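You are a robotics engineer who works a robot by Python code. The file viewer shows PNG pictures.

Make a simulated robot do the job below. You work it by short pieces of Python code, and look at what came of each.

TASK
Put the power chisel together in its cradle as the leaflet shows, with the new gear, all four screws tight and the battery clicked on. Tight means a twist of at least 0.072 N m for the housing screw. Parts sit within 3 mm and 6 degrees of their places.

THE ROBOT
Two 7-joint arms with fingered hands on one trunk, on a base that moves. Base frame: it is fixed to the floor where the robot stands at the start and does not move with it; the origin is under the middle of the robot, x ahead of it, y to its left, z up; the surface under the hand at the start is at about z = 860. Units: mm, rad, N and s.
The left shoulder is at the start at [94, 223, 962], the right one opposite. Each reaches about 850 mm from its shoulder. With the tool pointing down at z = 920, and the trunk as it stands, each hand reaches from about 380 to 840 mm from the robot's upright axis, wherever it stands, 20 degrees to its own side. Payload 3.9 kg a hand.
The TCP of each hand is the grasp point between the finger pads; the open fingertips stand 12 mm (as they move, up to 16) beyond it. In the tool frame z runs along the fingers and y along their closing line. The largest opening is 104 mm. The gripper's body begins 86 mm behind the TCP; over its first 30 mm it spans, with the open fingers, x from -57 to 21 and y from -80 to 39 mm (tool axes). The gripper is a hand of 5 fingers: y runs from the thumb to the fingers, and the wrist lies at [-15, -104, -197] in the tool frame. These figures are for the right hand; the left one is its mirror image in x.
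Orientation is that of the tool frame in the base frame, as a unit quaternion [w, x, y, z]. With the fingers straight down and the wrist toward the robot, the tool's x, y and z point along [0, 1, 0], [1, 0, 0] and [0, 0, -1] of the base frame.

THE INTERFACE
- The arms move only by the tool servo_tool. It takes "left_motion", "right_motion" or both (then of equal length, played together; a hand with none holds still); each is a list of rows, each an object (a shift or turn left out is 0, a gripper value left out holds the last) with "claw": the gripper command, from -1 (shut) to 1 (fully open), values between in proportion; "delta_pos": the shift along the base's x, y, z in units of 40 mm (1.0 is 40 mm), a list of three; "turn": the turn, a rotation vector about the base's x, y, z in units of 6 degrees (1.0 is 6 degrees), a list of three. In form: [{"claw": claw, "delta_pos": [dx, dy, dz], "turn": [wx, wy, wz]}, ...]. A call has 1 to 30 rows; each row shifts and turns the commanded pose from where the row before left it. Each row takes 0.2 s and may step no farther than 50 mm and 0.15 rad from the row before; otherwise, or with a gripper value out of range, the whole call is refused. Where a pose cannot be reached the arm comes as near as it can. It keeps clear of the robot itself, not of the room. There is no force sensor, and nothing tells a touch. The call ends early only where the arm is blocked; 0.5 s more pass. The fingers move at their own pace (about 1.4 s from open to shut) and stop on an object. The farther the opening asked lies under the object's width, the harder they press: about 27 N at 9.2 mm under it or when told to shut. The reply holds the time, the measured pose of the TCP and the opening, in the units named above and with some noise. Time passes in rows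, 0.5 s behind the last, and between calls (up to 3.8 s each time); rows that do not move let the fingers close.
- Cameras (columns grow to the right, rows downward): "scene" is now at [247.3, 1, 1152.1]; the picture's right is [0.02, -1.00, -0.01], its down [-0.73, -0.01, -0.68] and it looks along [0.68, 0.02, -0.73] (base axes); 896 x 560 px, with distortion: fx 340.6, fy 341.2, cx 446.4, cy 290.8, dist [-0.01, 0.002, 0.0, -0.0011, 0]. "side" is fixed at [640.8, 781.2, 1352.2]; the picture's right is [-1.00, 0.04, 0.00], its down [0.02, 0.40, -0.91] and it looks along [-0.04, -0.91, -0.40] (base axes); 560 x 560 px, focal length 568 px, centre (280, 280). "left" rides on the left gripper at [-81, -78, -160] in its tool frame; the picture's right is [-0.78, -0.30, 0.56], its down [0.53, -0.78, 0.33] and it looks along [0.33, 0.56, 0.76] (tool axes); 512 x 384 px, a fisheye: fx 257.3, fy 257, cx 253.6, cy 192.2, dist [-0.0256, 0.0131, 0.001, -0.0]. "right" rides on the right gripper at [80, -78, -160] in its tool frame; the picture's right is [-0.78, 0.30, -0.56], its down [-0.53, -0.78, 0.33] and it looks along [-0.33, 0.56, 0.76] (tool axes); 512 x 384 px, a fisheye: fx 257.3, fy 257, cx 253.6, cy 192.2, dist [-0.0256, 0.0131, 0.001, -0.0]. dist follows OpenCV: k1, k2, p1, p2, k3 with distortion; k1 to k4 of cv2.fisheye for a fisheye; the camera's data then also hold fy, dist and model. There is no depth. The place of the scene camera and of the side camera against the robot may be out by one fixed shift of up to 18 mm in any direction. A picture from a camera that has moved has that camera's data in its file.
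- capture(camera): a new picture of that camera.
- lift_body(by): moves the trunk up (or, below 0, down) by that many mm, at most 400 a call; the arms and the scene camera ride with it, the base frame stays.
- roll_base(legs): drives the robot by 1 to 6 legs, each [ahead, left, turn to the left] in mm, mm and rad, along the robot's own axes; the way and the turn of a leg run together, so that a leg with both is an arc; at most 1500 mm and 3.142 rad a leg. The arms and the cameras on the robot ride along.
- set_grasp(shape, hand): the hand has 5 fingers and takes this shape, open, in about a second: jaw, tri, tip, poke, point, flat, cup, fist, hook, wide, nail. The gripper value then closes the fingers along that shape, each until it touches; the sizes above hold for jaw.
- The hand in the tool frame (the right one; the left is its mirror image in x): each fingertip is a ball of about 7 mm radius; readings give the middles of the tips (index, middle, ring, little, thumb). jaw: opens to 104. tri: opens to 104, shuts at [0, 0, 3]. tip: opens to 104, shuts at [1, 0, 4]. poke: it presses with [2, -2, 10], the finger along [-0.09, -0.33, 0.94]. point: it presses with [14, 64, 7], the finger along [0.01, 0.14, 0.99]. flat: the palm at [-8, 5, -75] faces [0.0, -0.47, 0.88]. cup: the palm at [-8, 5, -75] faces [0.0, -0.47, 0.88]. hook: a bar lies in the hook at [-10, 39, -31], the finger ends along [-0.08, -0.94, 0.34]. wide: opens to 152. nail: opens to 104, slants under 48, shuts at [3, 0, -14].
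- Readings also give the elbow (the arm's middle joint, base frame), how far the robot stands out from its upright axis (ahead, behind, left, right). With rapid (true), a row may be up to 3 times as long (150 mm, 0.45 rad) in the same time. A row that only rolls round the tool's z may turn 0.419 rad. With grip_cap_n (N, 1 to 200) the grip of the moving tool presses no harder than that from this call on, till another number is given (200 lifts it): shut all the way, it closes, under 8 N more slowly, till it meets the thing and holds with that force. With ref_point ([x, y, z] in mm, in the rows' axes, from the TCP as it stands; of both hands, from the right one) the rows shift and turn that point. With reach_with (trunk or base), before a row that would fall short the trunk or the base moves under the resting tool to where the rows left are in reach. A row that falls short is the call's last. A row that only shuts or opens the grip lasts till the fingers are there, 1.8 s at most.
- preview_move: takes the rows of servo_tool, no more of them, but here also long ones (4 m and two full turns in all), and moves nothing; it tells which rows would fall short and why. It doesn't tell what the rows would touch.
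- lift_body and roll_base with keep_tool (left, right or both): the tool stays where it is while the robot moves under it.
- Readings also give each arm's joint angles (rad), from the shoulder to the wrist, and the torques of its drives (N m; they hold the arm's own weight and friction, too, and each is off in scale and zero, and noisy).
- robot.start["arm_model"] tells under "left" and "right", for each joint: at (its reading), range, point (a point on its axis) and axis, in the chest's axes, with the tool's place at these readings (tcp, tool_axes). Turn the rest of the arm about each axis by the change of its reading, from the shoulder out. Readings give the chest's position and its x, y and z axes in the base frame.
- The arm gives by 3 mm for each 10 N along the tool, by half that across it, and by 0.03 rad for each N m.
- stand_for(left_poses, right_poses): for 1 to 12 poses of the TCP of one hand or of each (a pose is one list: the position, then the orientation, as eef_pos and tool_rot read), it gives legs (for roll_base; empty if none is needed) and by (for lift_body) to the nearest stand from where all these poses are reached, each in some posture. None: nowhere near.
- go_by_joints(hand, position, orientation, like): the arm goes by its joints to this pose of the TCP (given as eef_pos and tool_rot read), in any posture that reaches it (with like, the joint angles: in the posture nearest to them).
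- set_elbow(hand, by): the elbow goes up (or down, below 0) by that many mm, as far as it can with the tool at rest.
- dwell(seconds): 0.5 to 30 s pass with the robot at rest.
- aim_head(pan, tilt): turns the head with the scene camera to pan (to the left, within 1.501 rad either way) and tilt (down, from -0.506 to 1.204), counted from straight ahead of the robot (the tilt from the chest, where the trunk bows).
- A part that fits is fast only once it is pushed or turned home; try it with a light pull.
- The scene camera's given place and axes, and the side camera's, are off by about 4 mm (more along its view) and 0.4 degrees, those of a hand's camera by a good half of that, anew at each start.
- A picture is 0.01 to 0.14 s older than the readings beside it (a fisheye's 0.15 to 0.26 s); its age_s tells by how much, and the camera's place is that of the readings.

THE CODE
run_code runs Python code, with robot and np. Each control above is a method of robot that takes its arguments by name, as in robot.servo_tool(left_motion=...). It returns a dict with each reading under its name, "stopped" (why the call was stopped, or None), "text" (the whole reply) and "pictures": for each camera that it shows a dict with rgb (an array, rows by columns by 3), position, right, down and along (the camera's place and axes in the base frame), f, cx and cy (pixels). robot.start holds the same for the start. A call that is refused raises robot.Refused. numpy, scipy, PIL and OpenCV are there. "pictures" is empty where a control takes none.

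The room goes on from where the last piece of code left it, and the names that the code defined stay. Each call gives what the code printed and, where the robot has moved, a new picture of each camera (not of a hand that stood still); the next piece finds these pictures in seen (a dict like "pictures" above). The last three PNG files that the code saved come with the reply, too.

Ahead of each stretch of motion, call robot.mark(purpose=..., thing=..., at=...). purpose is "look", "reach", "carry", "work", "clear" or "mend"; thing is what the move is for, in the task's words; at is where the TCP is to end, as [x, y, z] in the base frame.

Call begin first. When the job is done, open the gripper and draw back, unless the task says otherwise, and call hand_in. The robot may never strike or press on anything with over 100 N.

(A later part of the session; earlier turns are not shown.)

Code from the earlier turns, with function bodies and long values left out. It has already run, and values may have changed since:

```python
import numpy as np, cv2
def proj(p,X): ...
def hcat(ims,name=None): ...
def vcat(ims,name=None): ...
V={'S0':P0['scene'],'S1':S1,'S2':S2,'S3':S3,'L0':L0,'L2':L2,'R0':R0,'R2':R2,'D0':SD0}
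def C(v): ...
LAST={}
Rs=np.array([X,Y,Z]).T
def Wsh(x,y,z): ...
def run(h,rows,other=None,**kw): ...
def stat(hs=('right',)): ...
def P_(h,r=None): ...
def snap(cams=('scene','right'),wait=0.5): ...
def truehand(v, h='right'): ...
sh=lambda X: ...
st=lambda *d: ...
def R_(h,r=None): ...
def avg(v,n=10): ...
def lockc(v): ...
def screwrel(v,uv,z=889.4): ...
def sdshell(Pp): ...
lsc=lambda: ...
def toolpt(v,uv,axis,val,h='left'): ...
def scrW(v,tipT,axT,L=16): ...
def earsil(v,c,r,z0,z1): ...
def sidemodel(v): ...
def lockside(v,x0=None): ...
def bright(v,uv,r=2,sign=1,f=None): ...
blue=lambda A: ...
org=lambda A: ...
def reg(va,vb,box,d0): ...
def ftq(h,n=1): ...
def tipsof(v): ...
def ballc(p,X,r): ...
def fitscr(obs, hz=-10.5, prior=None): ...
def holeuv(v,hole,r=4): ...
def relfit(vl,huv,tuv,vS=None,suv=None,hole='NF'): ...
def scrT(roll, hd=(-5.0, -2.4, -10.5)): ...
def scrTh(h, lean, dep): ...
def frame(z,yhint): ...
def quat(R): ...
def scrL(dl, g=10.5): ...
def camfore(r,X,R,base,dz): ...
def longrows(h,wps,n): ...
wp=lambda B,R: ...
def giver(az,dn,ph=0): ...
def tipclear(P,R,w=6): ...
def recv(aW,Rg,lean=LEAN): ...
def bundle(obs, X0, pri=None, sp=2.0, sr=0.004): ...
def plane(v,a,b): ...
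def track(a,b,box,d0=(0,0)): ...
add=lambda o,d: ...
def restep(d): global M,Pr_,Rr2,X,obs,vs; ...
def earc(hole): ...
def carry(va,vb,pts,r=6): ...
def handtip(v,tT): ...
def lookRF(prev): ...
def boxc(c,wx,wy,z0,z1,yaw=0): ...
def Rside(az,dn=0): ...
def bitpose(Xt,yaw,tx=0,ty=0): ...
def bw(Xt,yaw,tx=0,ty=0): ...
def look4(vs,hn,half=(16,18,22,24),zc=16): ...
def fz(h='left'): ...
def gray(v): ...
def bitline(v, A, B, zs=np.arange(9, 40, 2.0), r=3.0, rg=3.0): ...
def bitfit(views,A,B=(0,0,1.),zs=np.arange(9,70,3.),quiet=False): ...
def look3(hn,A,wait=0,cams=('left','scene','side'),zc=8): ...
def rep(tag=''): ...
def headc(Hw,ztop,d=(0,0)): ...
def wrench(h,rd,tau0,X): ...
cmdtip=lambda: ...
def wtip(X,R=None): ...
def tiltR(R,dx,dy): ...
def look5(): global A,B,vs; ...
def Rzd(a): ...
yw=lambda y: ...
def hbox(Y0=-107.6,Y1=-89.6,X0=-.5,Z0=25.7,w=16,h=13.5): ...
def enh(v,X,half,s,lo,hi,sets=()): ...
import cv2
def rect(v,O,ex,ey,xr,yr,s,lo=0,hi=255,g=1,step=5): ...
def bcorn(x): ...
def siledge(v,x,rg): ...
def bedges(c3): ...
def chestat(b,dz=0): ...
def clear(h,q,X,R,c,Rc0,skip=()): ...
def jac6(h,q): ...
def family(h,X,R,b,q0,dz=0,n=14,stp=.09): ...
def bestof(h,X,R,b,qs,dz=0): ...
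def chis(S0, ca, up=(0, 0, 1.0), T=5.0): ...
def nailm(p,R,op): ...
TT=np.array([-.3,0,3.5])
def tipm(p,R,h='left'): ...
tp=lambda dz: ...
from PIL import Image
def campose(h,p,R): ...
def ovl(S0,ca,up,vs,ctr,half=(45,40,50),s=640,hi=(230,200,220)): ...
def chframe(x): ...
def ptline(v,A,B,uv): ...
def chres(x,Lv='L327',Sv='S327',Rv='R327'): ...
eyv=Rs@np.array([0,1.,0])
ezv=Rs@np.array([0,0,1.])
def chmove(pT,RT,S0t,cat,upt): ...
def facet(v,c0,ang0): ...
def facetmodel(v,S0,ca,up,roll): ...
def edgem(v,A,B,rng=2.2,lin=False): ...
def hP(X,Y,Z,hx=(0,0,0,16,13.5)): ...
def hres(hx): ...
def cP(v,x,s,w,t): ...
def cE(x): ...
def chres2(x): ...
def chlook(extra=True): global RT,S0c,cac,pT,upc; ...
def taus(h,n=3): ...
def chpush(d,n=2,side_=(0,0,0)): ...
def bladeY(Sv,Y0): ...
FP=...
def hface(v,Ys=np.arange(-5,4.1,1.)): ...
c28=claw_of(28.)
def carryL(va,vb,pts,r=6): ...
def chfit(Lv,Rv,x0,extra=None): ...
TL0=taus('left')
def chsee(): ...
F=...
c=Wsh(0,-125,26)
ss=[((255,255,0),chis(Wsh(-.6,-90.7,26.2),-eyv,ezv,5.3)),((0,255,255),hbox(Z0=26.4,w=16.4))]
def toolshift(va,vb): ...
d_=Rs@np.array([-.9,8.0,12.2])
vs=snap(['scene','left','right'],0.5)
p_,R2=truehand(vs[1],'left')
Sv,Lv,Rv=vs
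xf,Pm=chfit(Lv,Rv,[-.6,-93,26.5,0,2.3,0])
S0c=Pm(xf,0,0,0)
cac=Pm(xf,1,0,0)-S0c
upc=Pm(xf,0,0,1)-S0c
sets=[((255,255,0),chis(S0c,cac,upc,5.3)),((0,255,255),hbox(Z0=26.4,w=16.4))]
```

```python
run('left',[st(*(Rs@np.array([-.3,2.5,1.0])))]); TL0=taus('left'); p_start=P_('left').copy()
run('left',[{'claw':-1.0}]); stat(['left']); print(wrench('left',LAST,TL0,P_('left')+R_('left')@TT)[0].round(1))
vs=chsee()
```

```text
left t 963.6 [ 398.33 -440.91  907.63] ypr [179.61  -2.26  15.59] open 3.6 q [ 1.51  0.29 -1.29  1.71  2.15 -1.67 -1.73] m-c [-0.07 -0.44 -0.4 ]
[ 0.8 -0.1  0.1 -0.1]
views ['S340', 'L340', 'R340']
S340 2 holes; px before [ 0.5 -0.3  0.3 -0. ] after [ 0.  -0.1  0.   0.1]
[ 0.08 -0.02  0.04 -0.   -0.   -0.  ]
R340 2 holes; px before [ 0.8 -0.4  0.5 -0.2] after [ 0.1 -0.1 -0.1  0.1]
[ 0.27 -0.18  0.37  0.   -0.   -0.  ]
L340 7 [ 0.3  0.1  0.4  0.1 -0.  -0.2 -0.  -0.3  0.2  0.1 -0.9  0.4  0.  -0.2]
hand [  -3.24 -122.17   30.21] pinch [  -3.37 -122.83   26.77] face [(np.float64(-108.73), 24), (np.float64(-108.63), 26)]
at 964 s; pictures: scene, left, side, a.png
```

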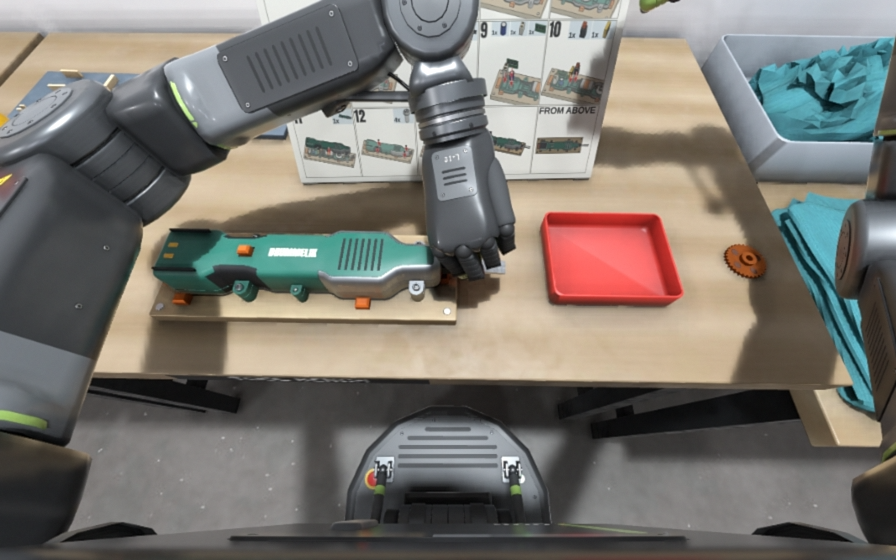

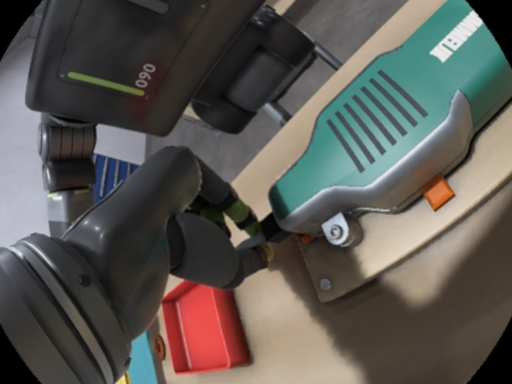

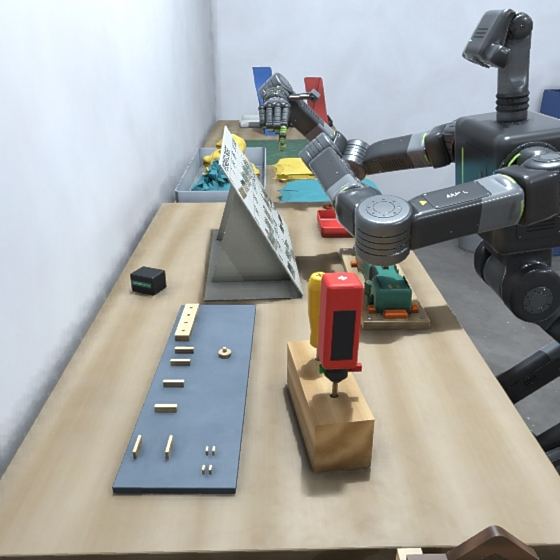

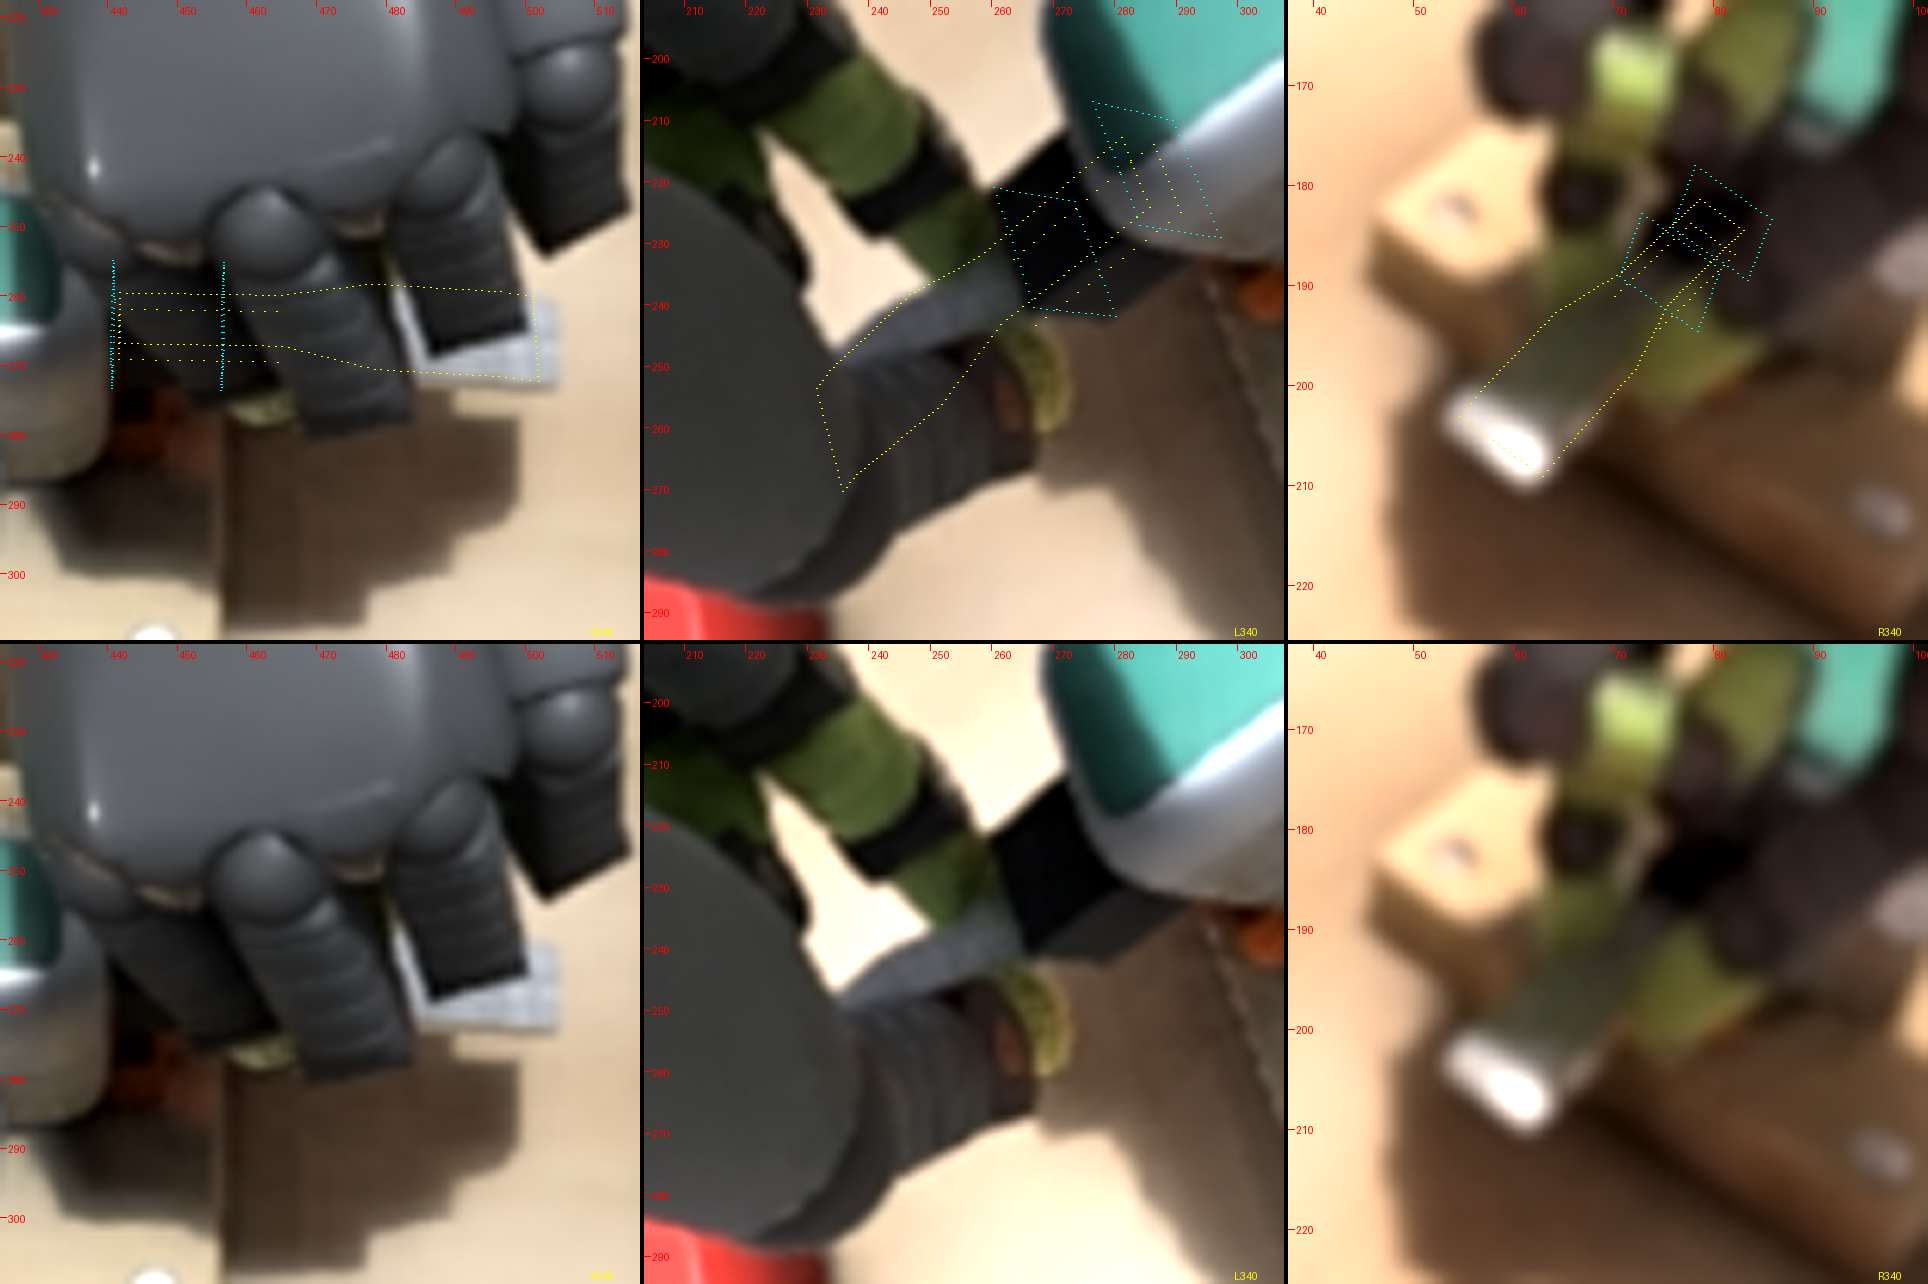

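```python
for v in ('L329','L331','L332','L333','L336','L337','L339','L340'):
    rd=V[v]['rd']; p=np.array(rd['left_eef_pos']); R2=V[v]['left_R']; T=np.array(rd['left_fingertips'],float)
    print(v,rd['left_opening'],(R2.T@(T[0]-p)).round(1),(R2.T@(T[4]-p)).round(1),(R2.T@(T[1]-p)).round(1))
def crop(v,box,k=14,lo=5,hi=170):
    a=V[v]['f32'][box[1]:box[3],box[0]:box[2]]; a=cv2.resize(a,None,fx=k,fy=k,interpolation=cv2.INTER_CUBIC); return Image.fromarray((255*np.clip((a-lo)/(hi-lo),0,1)**.75).astype(np.uint8))
vcat([hcat([crop(v,(225,205,285,268),10) for v in ('L329','L331','L340')]),hcat([crop(v,(45,165,95,215),12,5,140) for v in ('R329','R331','R340')])]).save('/tmp/a.png')
```

```text
L329 6.4 [-684.5  366.1  764.9] [-668.   364.1  770.8] [-692.4  351.5  825.1]
L331 6.4 [-667.4  363.8  770.7] [-650.6  361.6  776.1] [-675.3  349.1  830.8]
L332 6.3 [-669.   363.3  767.7] [-652.5  361.3  771.3] [-676.8  350.1  826.7]
L333 5.6 [-666.7  364.7  771.1] [-650.5  366.2  775.1] [-675.1  351.8  831. ]
L336 12.9 [-697.9  364.7  759.2] [-674.6  363.6  767.7] [-697.3  353.2  816.9]
L337 5.9 [-683.6  368.4  762.4] [-673.   365.7  766.6] [-693.2  356.   823.5]
L339 28.0 [-691.1  365.6  759.6] [-650.3  364.8  771.2] [-680.9  353.7  815.4]
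L340 3.6 [-675.1  365.2  765.6] [-657.6  364.5  771.4] [-679.3  354.   823.5]
at 964 s; pictures: a.png
```

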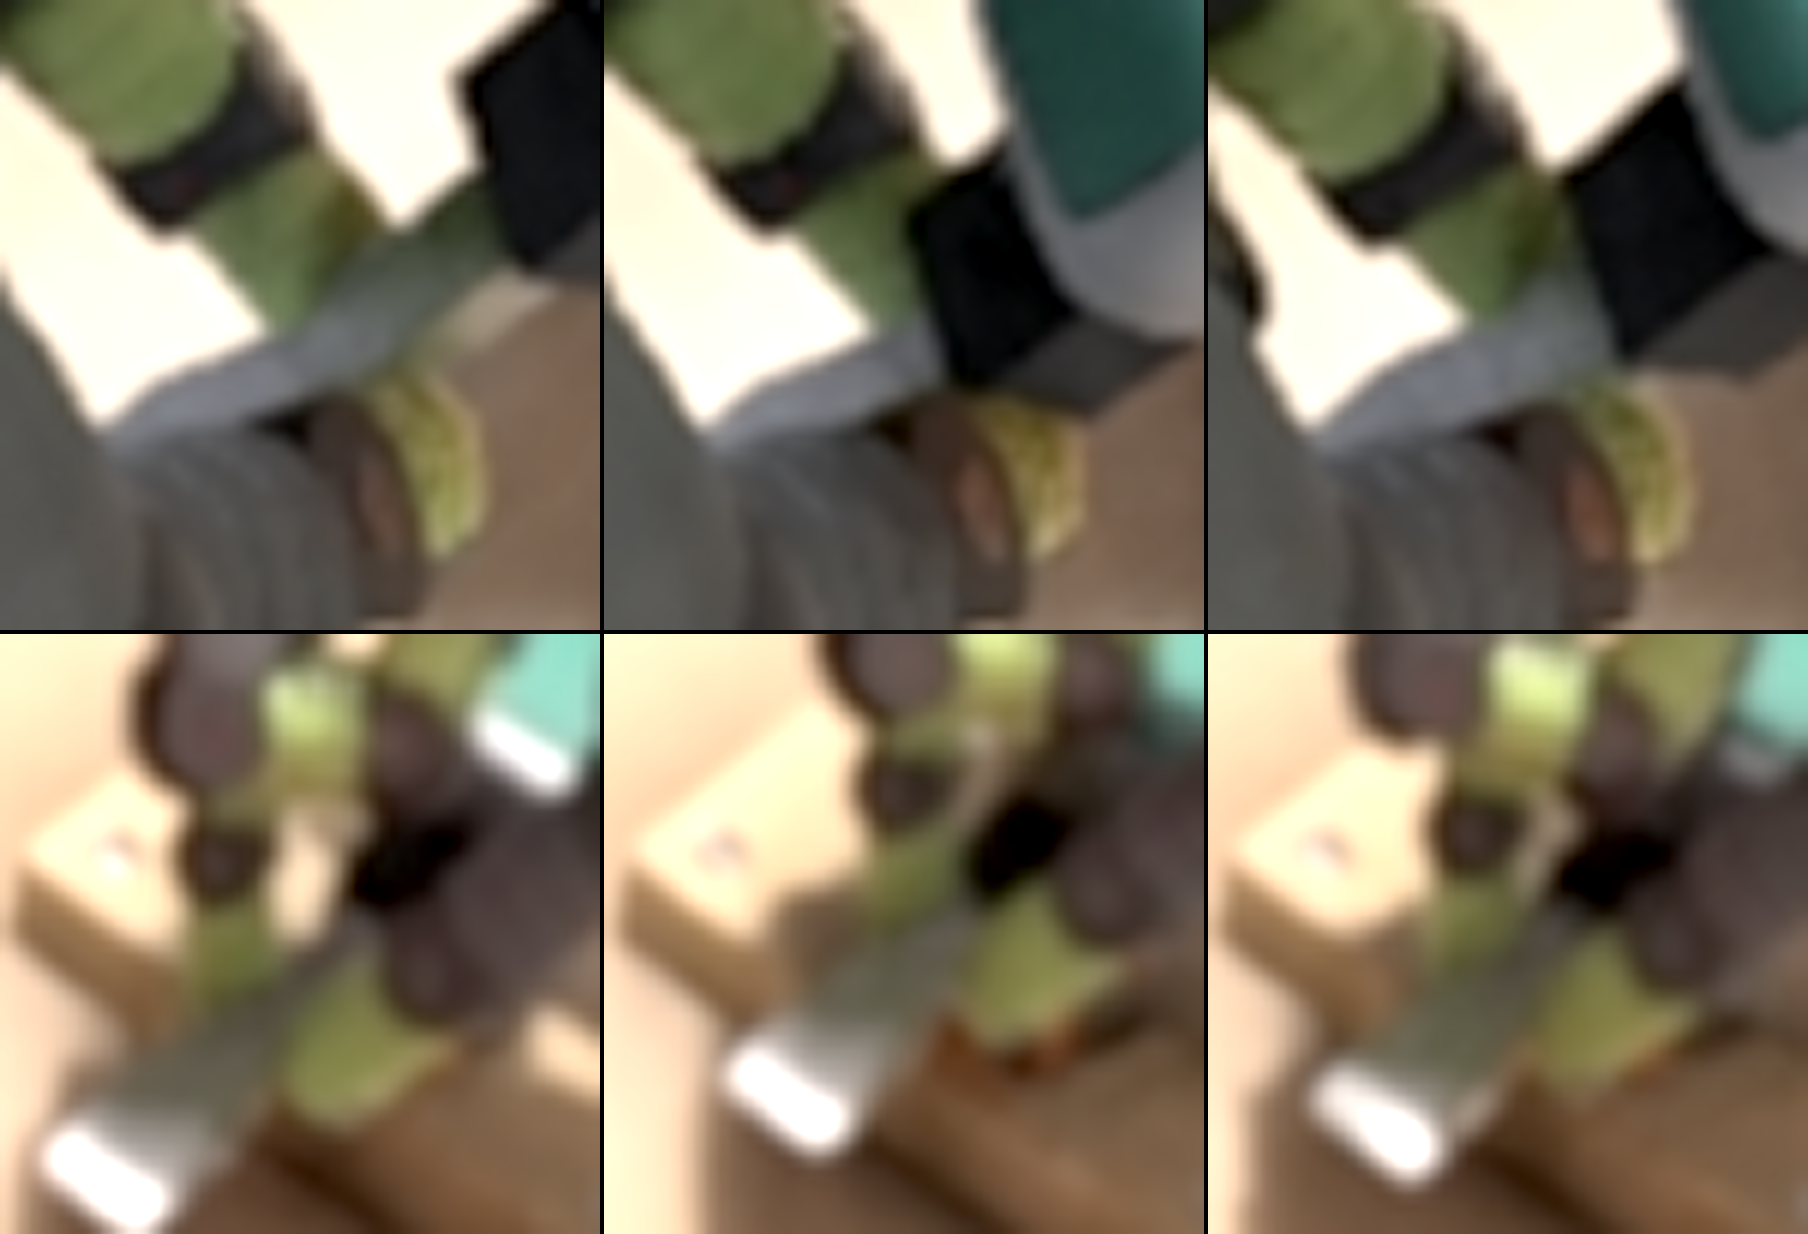

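```python
robot.mark(purpose='work',thing="press the chisel home in the hammer's socket",at=[398.5,-432,907.6])
TL0=taus('left'); p_start=P_('left').copy()
for i,d in enumerate((3,2,2,2,2,2,2,2)):
    F=chpush(d,2 if i==0 else 1)
    if F[1]<-13 or abs(F[0])>6 or F[2]<-3 or F[2]>7: break
vs=chsee()
print(bladeY(vs[0],-159),bladeY('S340',-162.5)); toolshift('S326',vs[0])
```

```text
moved [-0.53  1.6   0.82] m-c [-0.6 -1.8  0.4] F [-0.4 -1.   0.8  0. ] [0.4 0.4 0.6 0. ] open 3.4
moved [-1.92  2.67 -0.2 ] m-c [-2.  -2.7 -0.6] F [-0.  -1.7  0.6  0. ] [0.4 0.4 0.6 0. ] open 3.1
moved [-2.78  4.13  0.38] m-c [-2.9 -3.3 -0. ] F [-0.4 -4.9  0.3 -0. ] [0.4 0.4 0.6 0. ] open 3.6
moved [-1.8   7.03  1.15] m-c [-1.9 -2.4  0.7] F [-0.8 -6.6  0.7 -0.1] [0.4 0.4 0.6 0. ] open 3.2
moved [-2.23  8.82  0.19] m-c [-2.3 -2.6 -0.2] F [ 0.5 -7.1  1.   0. ] [0.4 0.4 0.6 0. ] open 3.2
moved [-1.03  8.95  0.71] m-c [-1.2 -4.5  0.3] F [-0.3 -8.3  0.8 -0.1] [0.4 0.4 0.6 0. ] open 3.3
moved [-2.07  9.47  1.31] m-c [-2.2 -5.9  0.9] F [ -0.1 -10.2   0.9  -0.1] [0.4 0.4 0.6 0. ] open 3.3
moved [-2.77 10.66  0.  ] m-c [-3.  -6.7 -0.4] F [  0.5 -13.2   0.4  -0.2] [0.4 0.4 0.6 0. ] open 3.3
views ['S341', 'L341', 'R341']
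S341 2 holes; px before [ 0.3 -0.3  0.7 -0. ] after [-0.1 -0.1  0.3  0.1]
[ 0.2  -0.03 -0.12 -0.   -0.   -0.  ]
R341 2 holes; px before [ 0.   0.4 -0.   1. ] after [ 0.  -0.2 -0.   0.3]
[ 0.21  0.57 -0.27  0.   -0.   -0.  ]
L341 7 [ 0.2 -0.   0.   0.3  0.  -0.2 -0.3  0.   0.1  0.1 -0.2  0.1  0.1 -0.2]
hand [  -4.03 -111.94   30.61] pinch [  -4.16 -112.61   27.17] face [(np.float64(-107.64), 20), (np.float64(-104.01), 18)]
(array([  -0.51, -159.11,   25.6 ]), (0.1, 37)) (array([  -0.48, -162.96,   25.6 ]), (0.4, 17))
[('grille1', [0.13, -0.09]), ('grille2', [0.09, -0.01]), ('ear', [-0.58, 0.2]), ('logo', [0.13, 0.07]), ('switch', [0.19, 0.09]), ('post', [0.27, -0.04])]
at 969 s; pictures: scene, left, side, a.png
```

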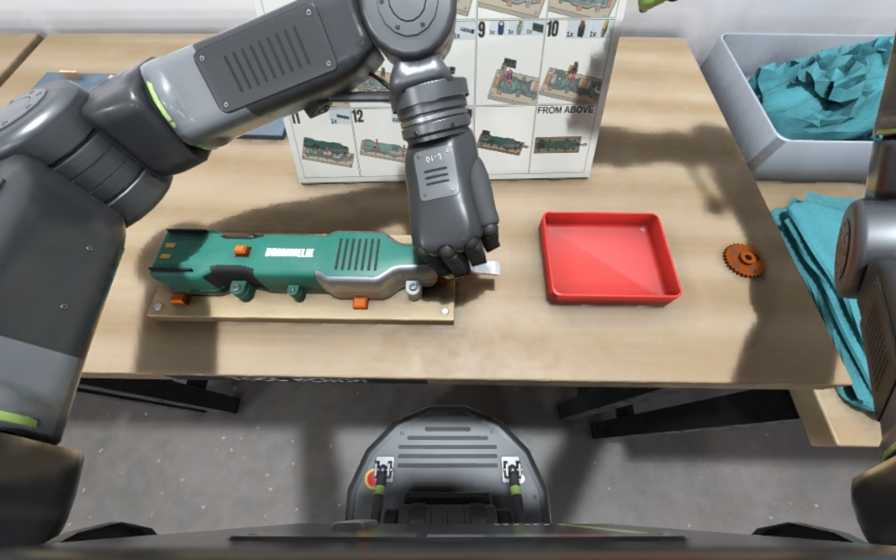

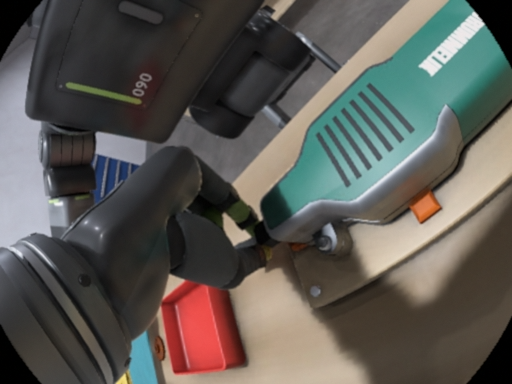

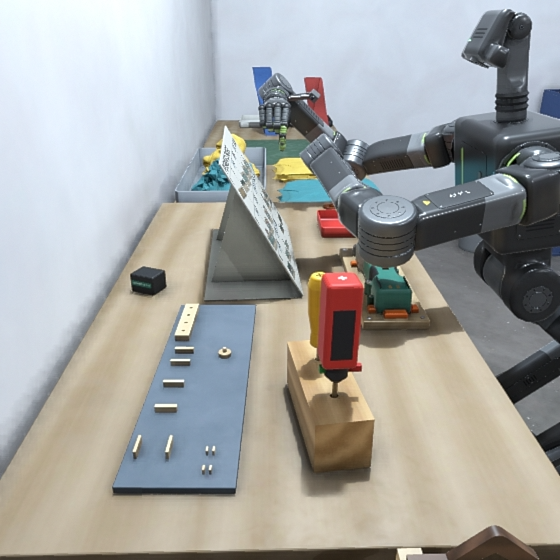

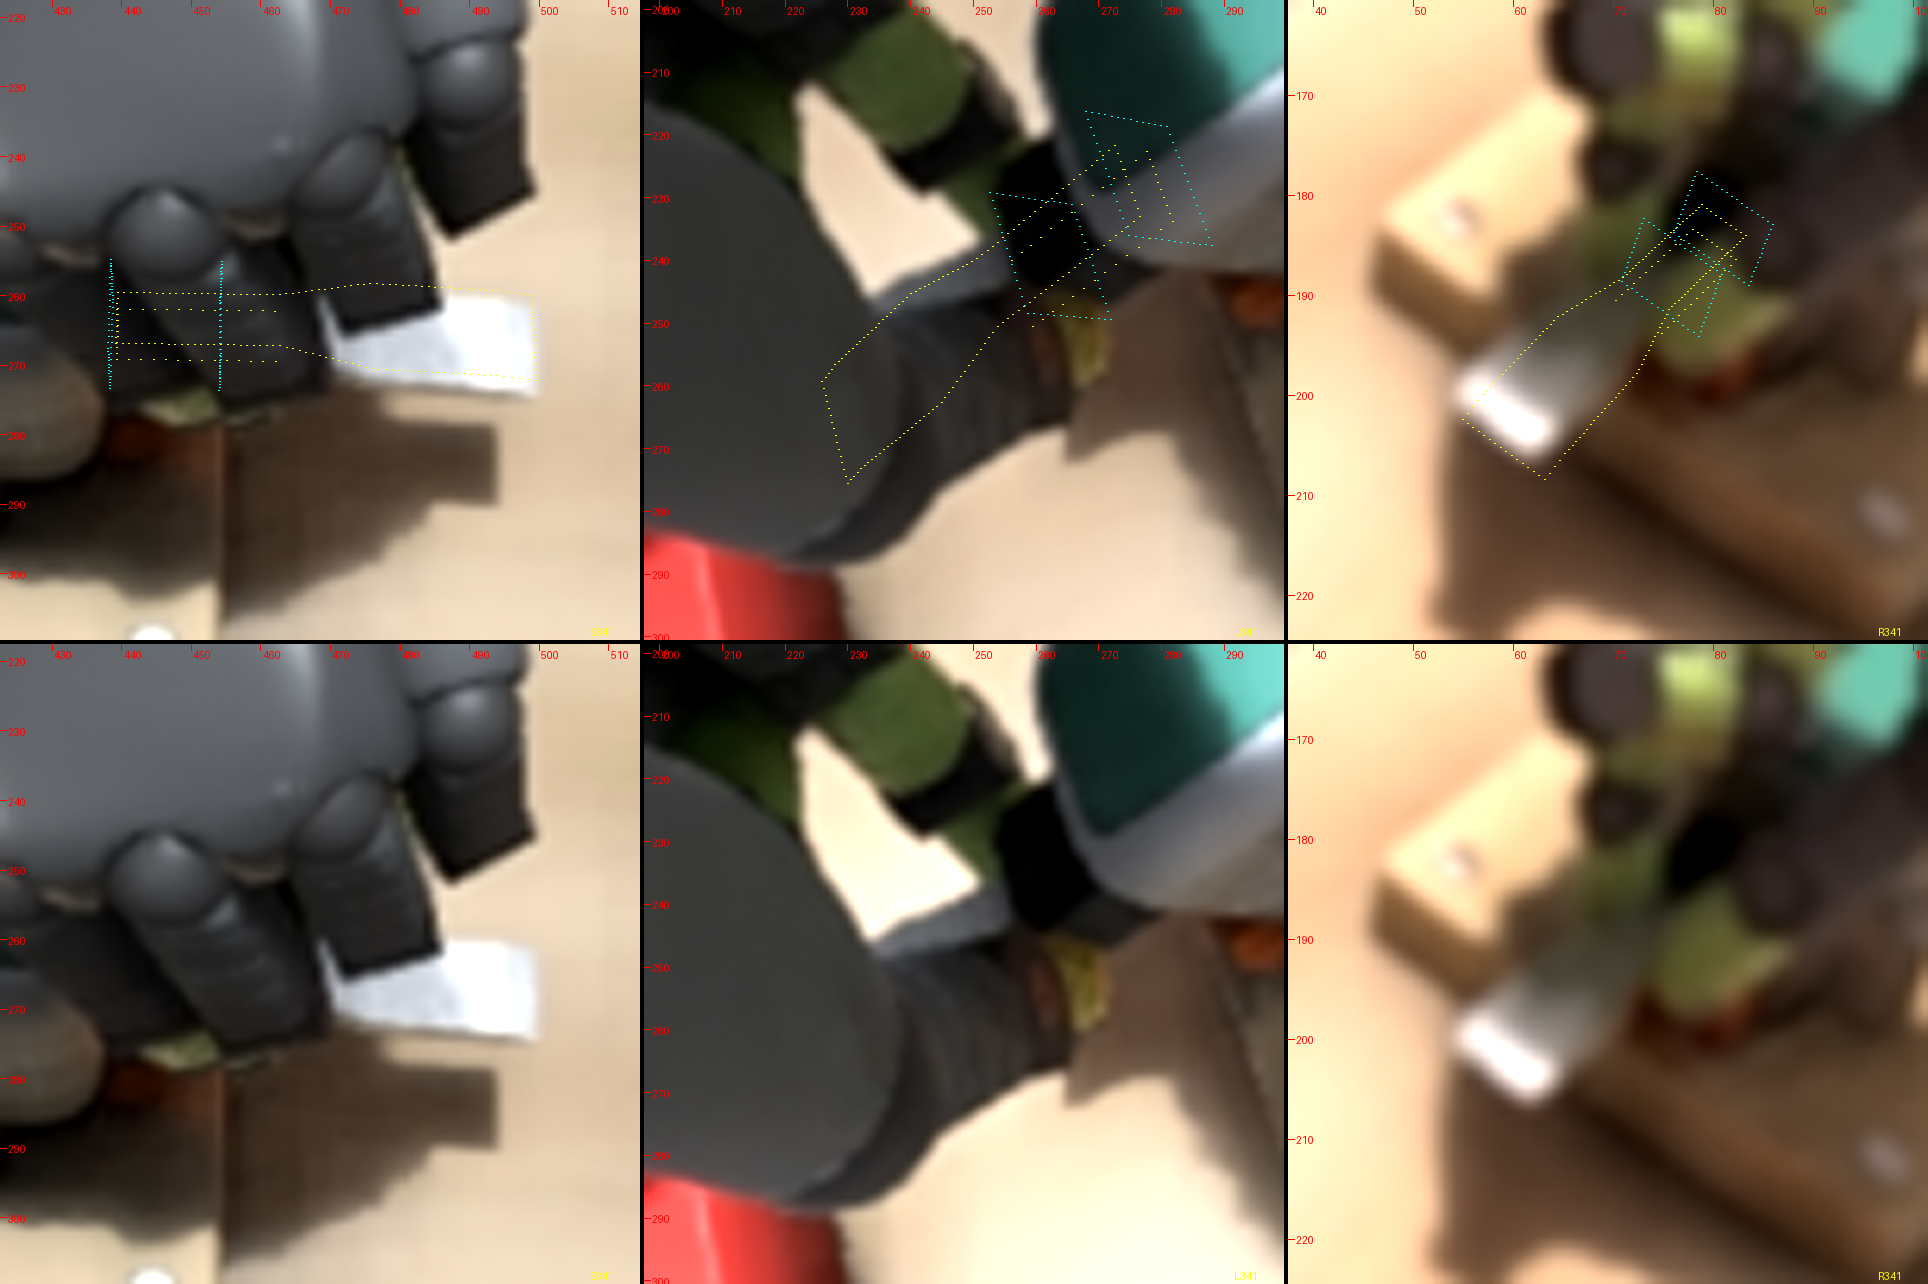

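```python
robot.mark(purpose='reach',thing="chisel's blade end, to press it home",at=[398,-490,905])
run('left',[st(*(-eyv*3)),st(*(-eyv*2.5)),{'claw':c28}]+[st(*(Rs@np.array([.5,-19.,-1.]))) for i in range(3)]+[{'claw':-1.0}]); stat(['left'])
vs=snap(['scene','left','right'],0)
for v in vs: avg(v,10)
lockc(vs[0]); lockc(vs[2]); carryL('L329',vs[1],FP[:2]+FP[4:5]+FP[6:]); toolshift('S326',vs[0])
p_,R2=truehand(vs[1],'left'); print('hand',sh(p_).round(2),'pinch',sh(p_+R2@TT).round(2),'face',hface(vs[1]))
Sv,Lv,Rv=vs
xf,Pm=chfit(Lv,Rv,[-.6,-91,26.5,-1,2.3,0]); print('tip',sh(Pm(xf,68.2,0,-.8)))
S0c=Pm(xf,0,0,0); cac=Pm(xf,1,0,0)-S0c; upc=Pm(xf,0,0,1)-S0c
sets=[((255,255,0),chis(S0c,cac,upc,5.3)),((0,255,255),hbox(Z0=26.4,w=16.4))]
hcat([enh(Sv,S0c-eyv*45,55,640,5,230,sets),enh(Lv,S0c-eyv*45,45,640,5,200,sets),enh(Rv,S0c-eyv*45,55,640,5,160,sets)]).save('/tmp/a.png')
```

```text
left t 973.1 [ 396.68 -486.91  904.63] ypr [179.74  -2.31  15.6 ] open 0.0 q [ 1.53  0.17 -1.33  1.61  2.13 -1.63 -1.73] m-c [-2.37 -0.93 -0.41]
views ['S342', 'L342', 'R342']
S342 3 holes; px before [-0.1 -0.1  0.4 -0.   0.2 -0.1] after [-0.2 -0.   0.3  0.   0.  -0. ]
[ 0.16 -0.02 -0.17 -0.   -0.   -0.  ]
R342 1 holes; px before [0.5 0.7] after [0. 0.]
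[ 0.29  0.5   0.16  0.   -0.    0.  ]
L342 4 [-0.   0.3  0.2 -0.2 -0.1  0.  -0.1  0. ]
[('grille1', [-0.1, -0.19]), ('grille2', [-0.15, 0.09]), ('ear', [-0.06, -0.06]), ('logo', [-0.07, -0.06]), ('switch', [0.37, 0.57]), ('post', [0.18, 0.0])]
hand [  -2.5  -168.     26.81] pinch [  -2.62 -168.66   23.37] face [(np.float64(-107.5), 51), (np.float64(-107.89), 15)]
[(-0.2, 106), (-1.1, 80), (0.1, 7), (-0.3, 46), (0.5, 6), (0.1, 25), (1.0, 19), (-1.1, 3), (-0.5, 16)]
[ -0.5  -89.61  26.62   1.05   2.48  -1.64] [-0.1 -2.6 -0.1 -0.8  1.2  0.8  1.9 -1.5 -0.4  0.5 -0.4 -0.8]
tip [   0.86 -157.71   22.91]
at 973 s; pictures: scene, left, side, a.png
```

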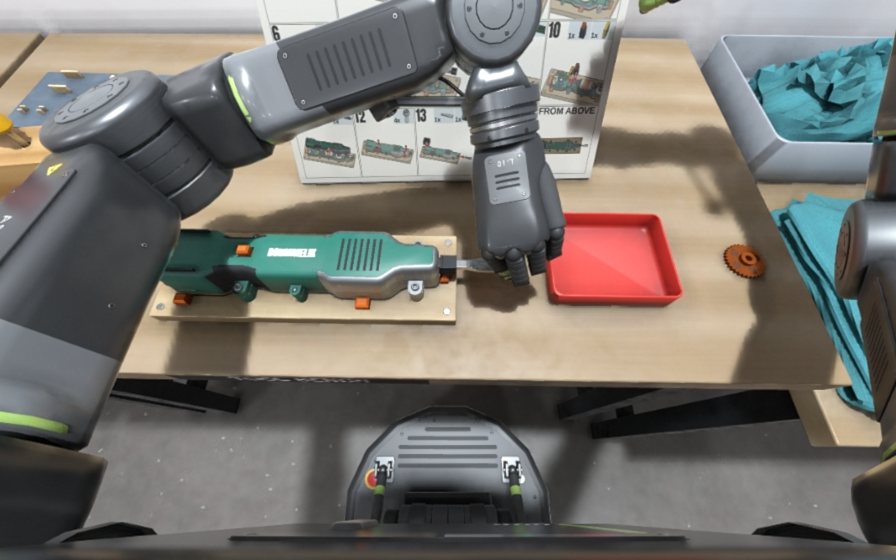

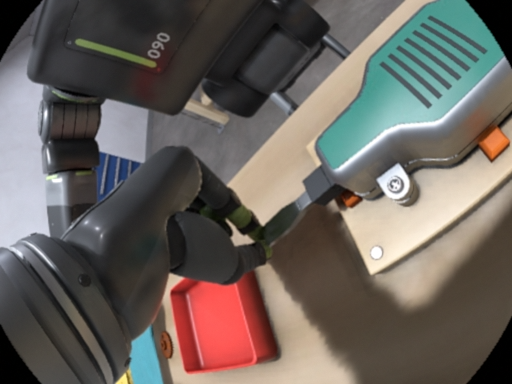

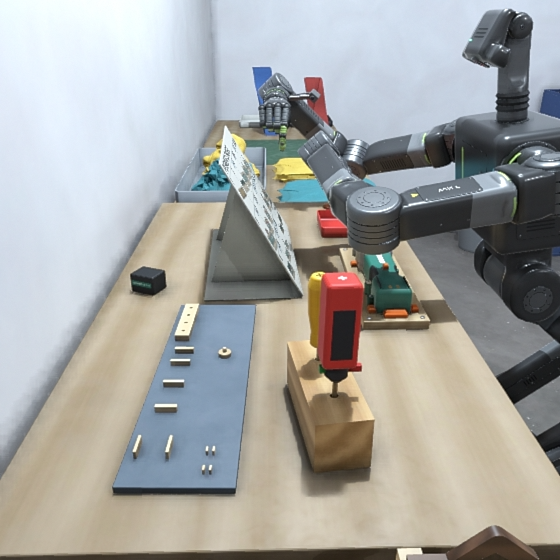

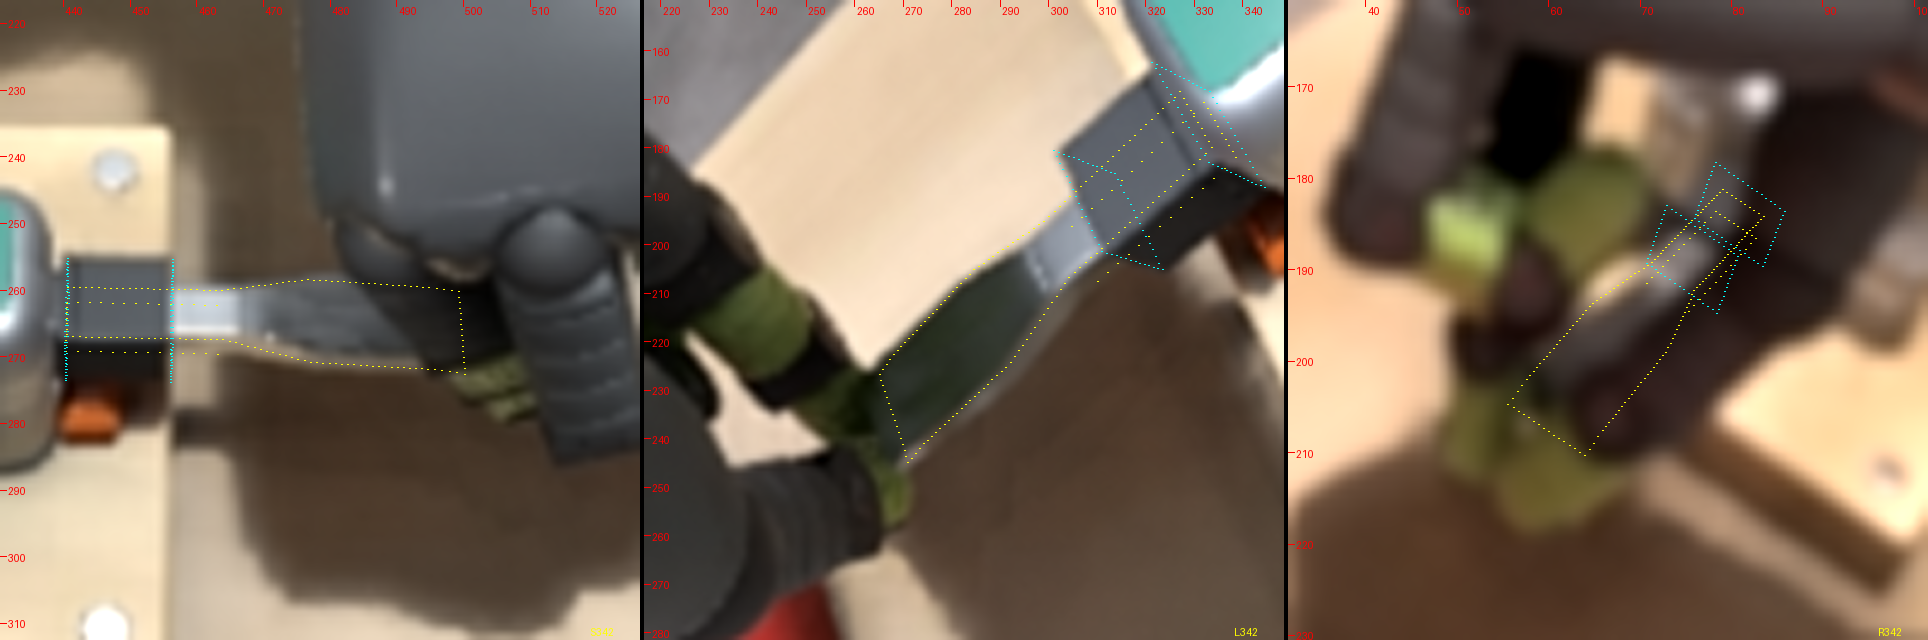

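```python
robot.mark(purpose='work',thing="press the chisel home in the hammer's socket",at=[398,-478,905])
TL0=taus('left'); p_start=P_('left').copy()
for i,d in enumerate((5,3,3,3,2.5,2.5,2)):
    F=chpush(d,2,(.8,0,.3) if i==0 else (0,0,0))
    if F[1]<-19 or abs(F[0])>7 or F[2]<-3.5 or F[2]>8: break
vs=snap(['scene','left','right'],0)
for v in vs: avg(v,10)
lockc(vs[0]); lockc(vs[2]); carryL('L342',vs[1],FP[:2]+FP[4:5]+FP[6:]); toolshift('S326',vs[0])
p_,R2=truehand(vs[1],'left'); print('hand',sh(p_).round(2),'pinch',sh(p_+R2@TT).round(2),'face',hface(vs[1]))
Sv,Lv,Rv=vs
vcat([hcat([enh(a_,S0c-eyv*40,50,640,5,230,sets),enh(b_,S0c-eyv*40,45,640,5,200,sets),enh(c_,S0c-eyv*45,55,640,5,160,sets)]) for a_,b_,c_ in (('S342','L342','R342'),vs)]).save('/tmp/a.png')
```

```text
moved [0.3  2.87 0.53] m-c [-2.9 -3.1 -0.2] F [-1.  -4.  -0.8 -0. ] [0.4 0.4 0.5 0. ] open 0.0
moved [-1.78  6.42 -0.1 ] m-c [-5.  -2.5 -0.8] F [-5.  -3.7 -1.1 -0. ] [0.4 0.4 0.5 0. ] open 0.0
moved [-2.47  9.15 -1.01] m-c [-5.7 -2.7 -1.7] F [-7.2 -3.6 -1.   0.1] [0.4 0.4 0.6 0. ] open 0.0
views ['S343', 'L343', 'R343']
S343 3 holes; px before [-0.2 -0.1  0.4 -0.  -0.  -0.2] after [-0.1 -0.   0.3  0.1 -0.1 -0.1]
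[ 0.13 -0.03 -0.18 -0.    0.    0.  ]
R343 1 holes; px before [0.8 0.6] after [0. 0.]
[ 0.5   0.42  0.31  0.   -0.    0.  ]
L343 4 [ 0.2 -0.2 -0.6 -0.   0.2  0.2  0.2  0.1]
[('grille1', [0.18, -0.73]), ('grille2', [-0.08, -0.16]), ('ear', [0.21, -0.95]), ('logo', [0.05, -0.16]), ('switch', [0.41, 0.55]), ('post', [0.25, 0.04])]
hand [  -5.16 -159.23   27.17] pinch [  -5.28 -159.88   23.72] face [(np.float64(-107.57), 9), (np.float64(-109.93), 16)]
at 980 s; pictures: scene, left, side, a.png
```

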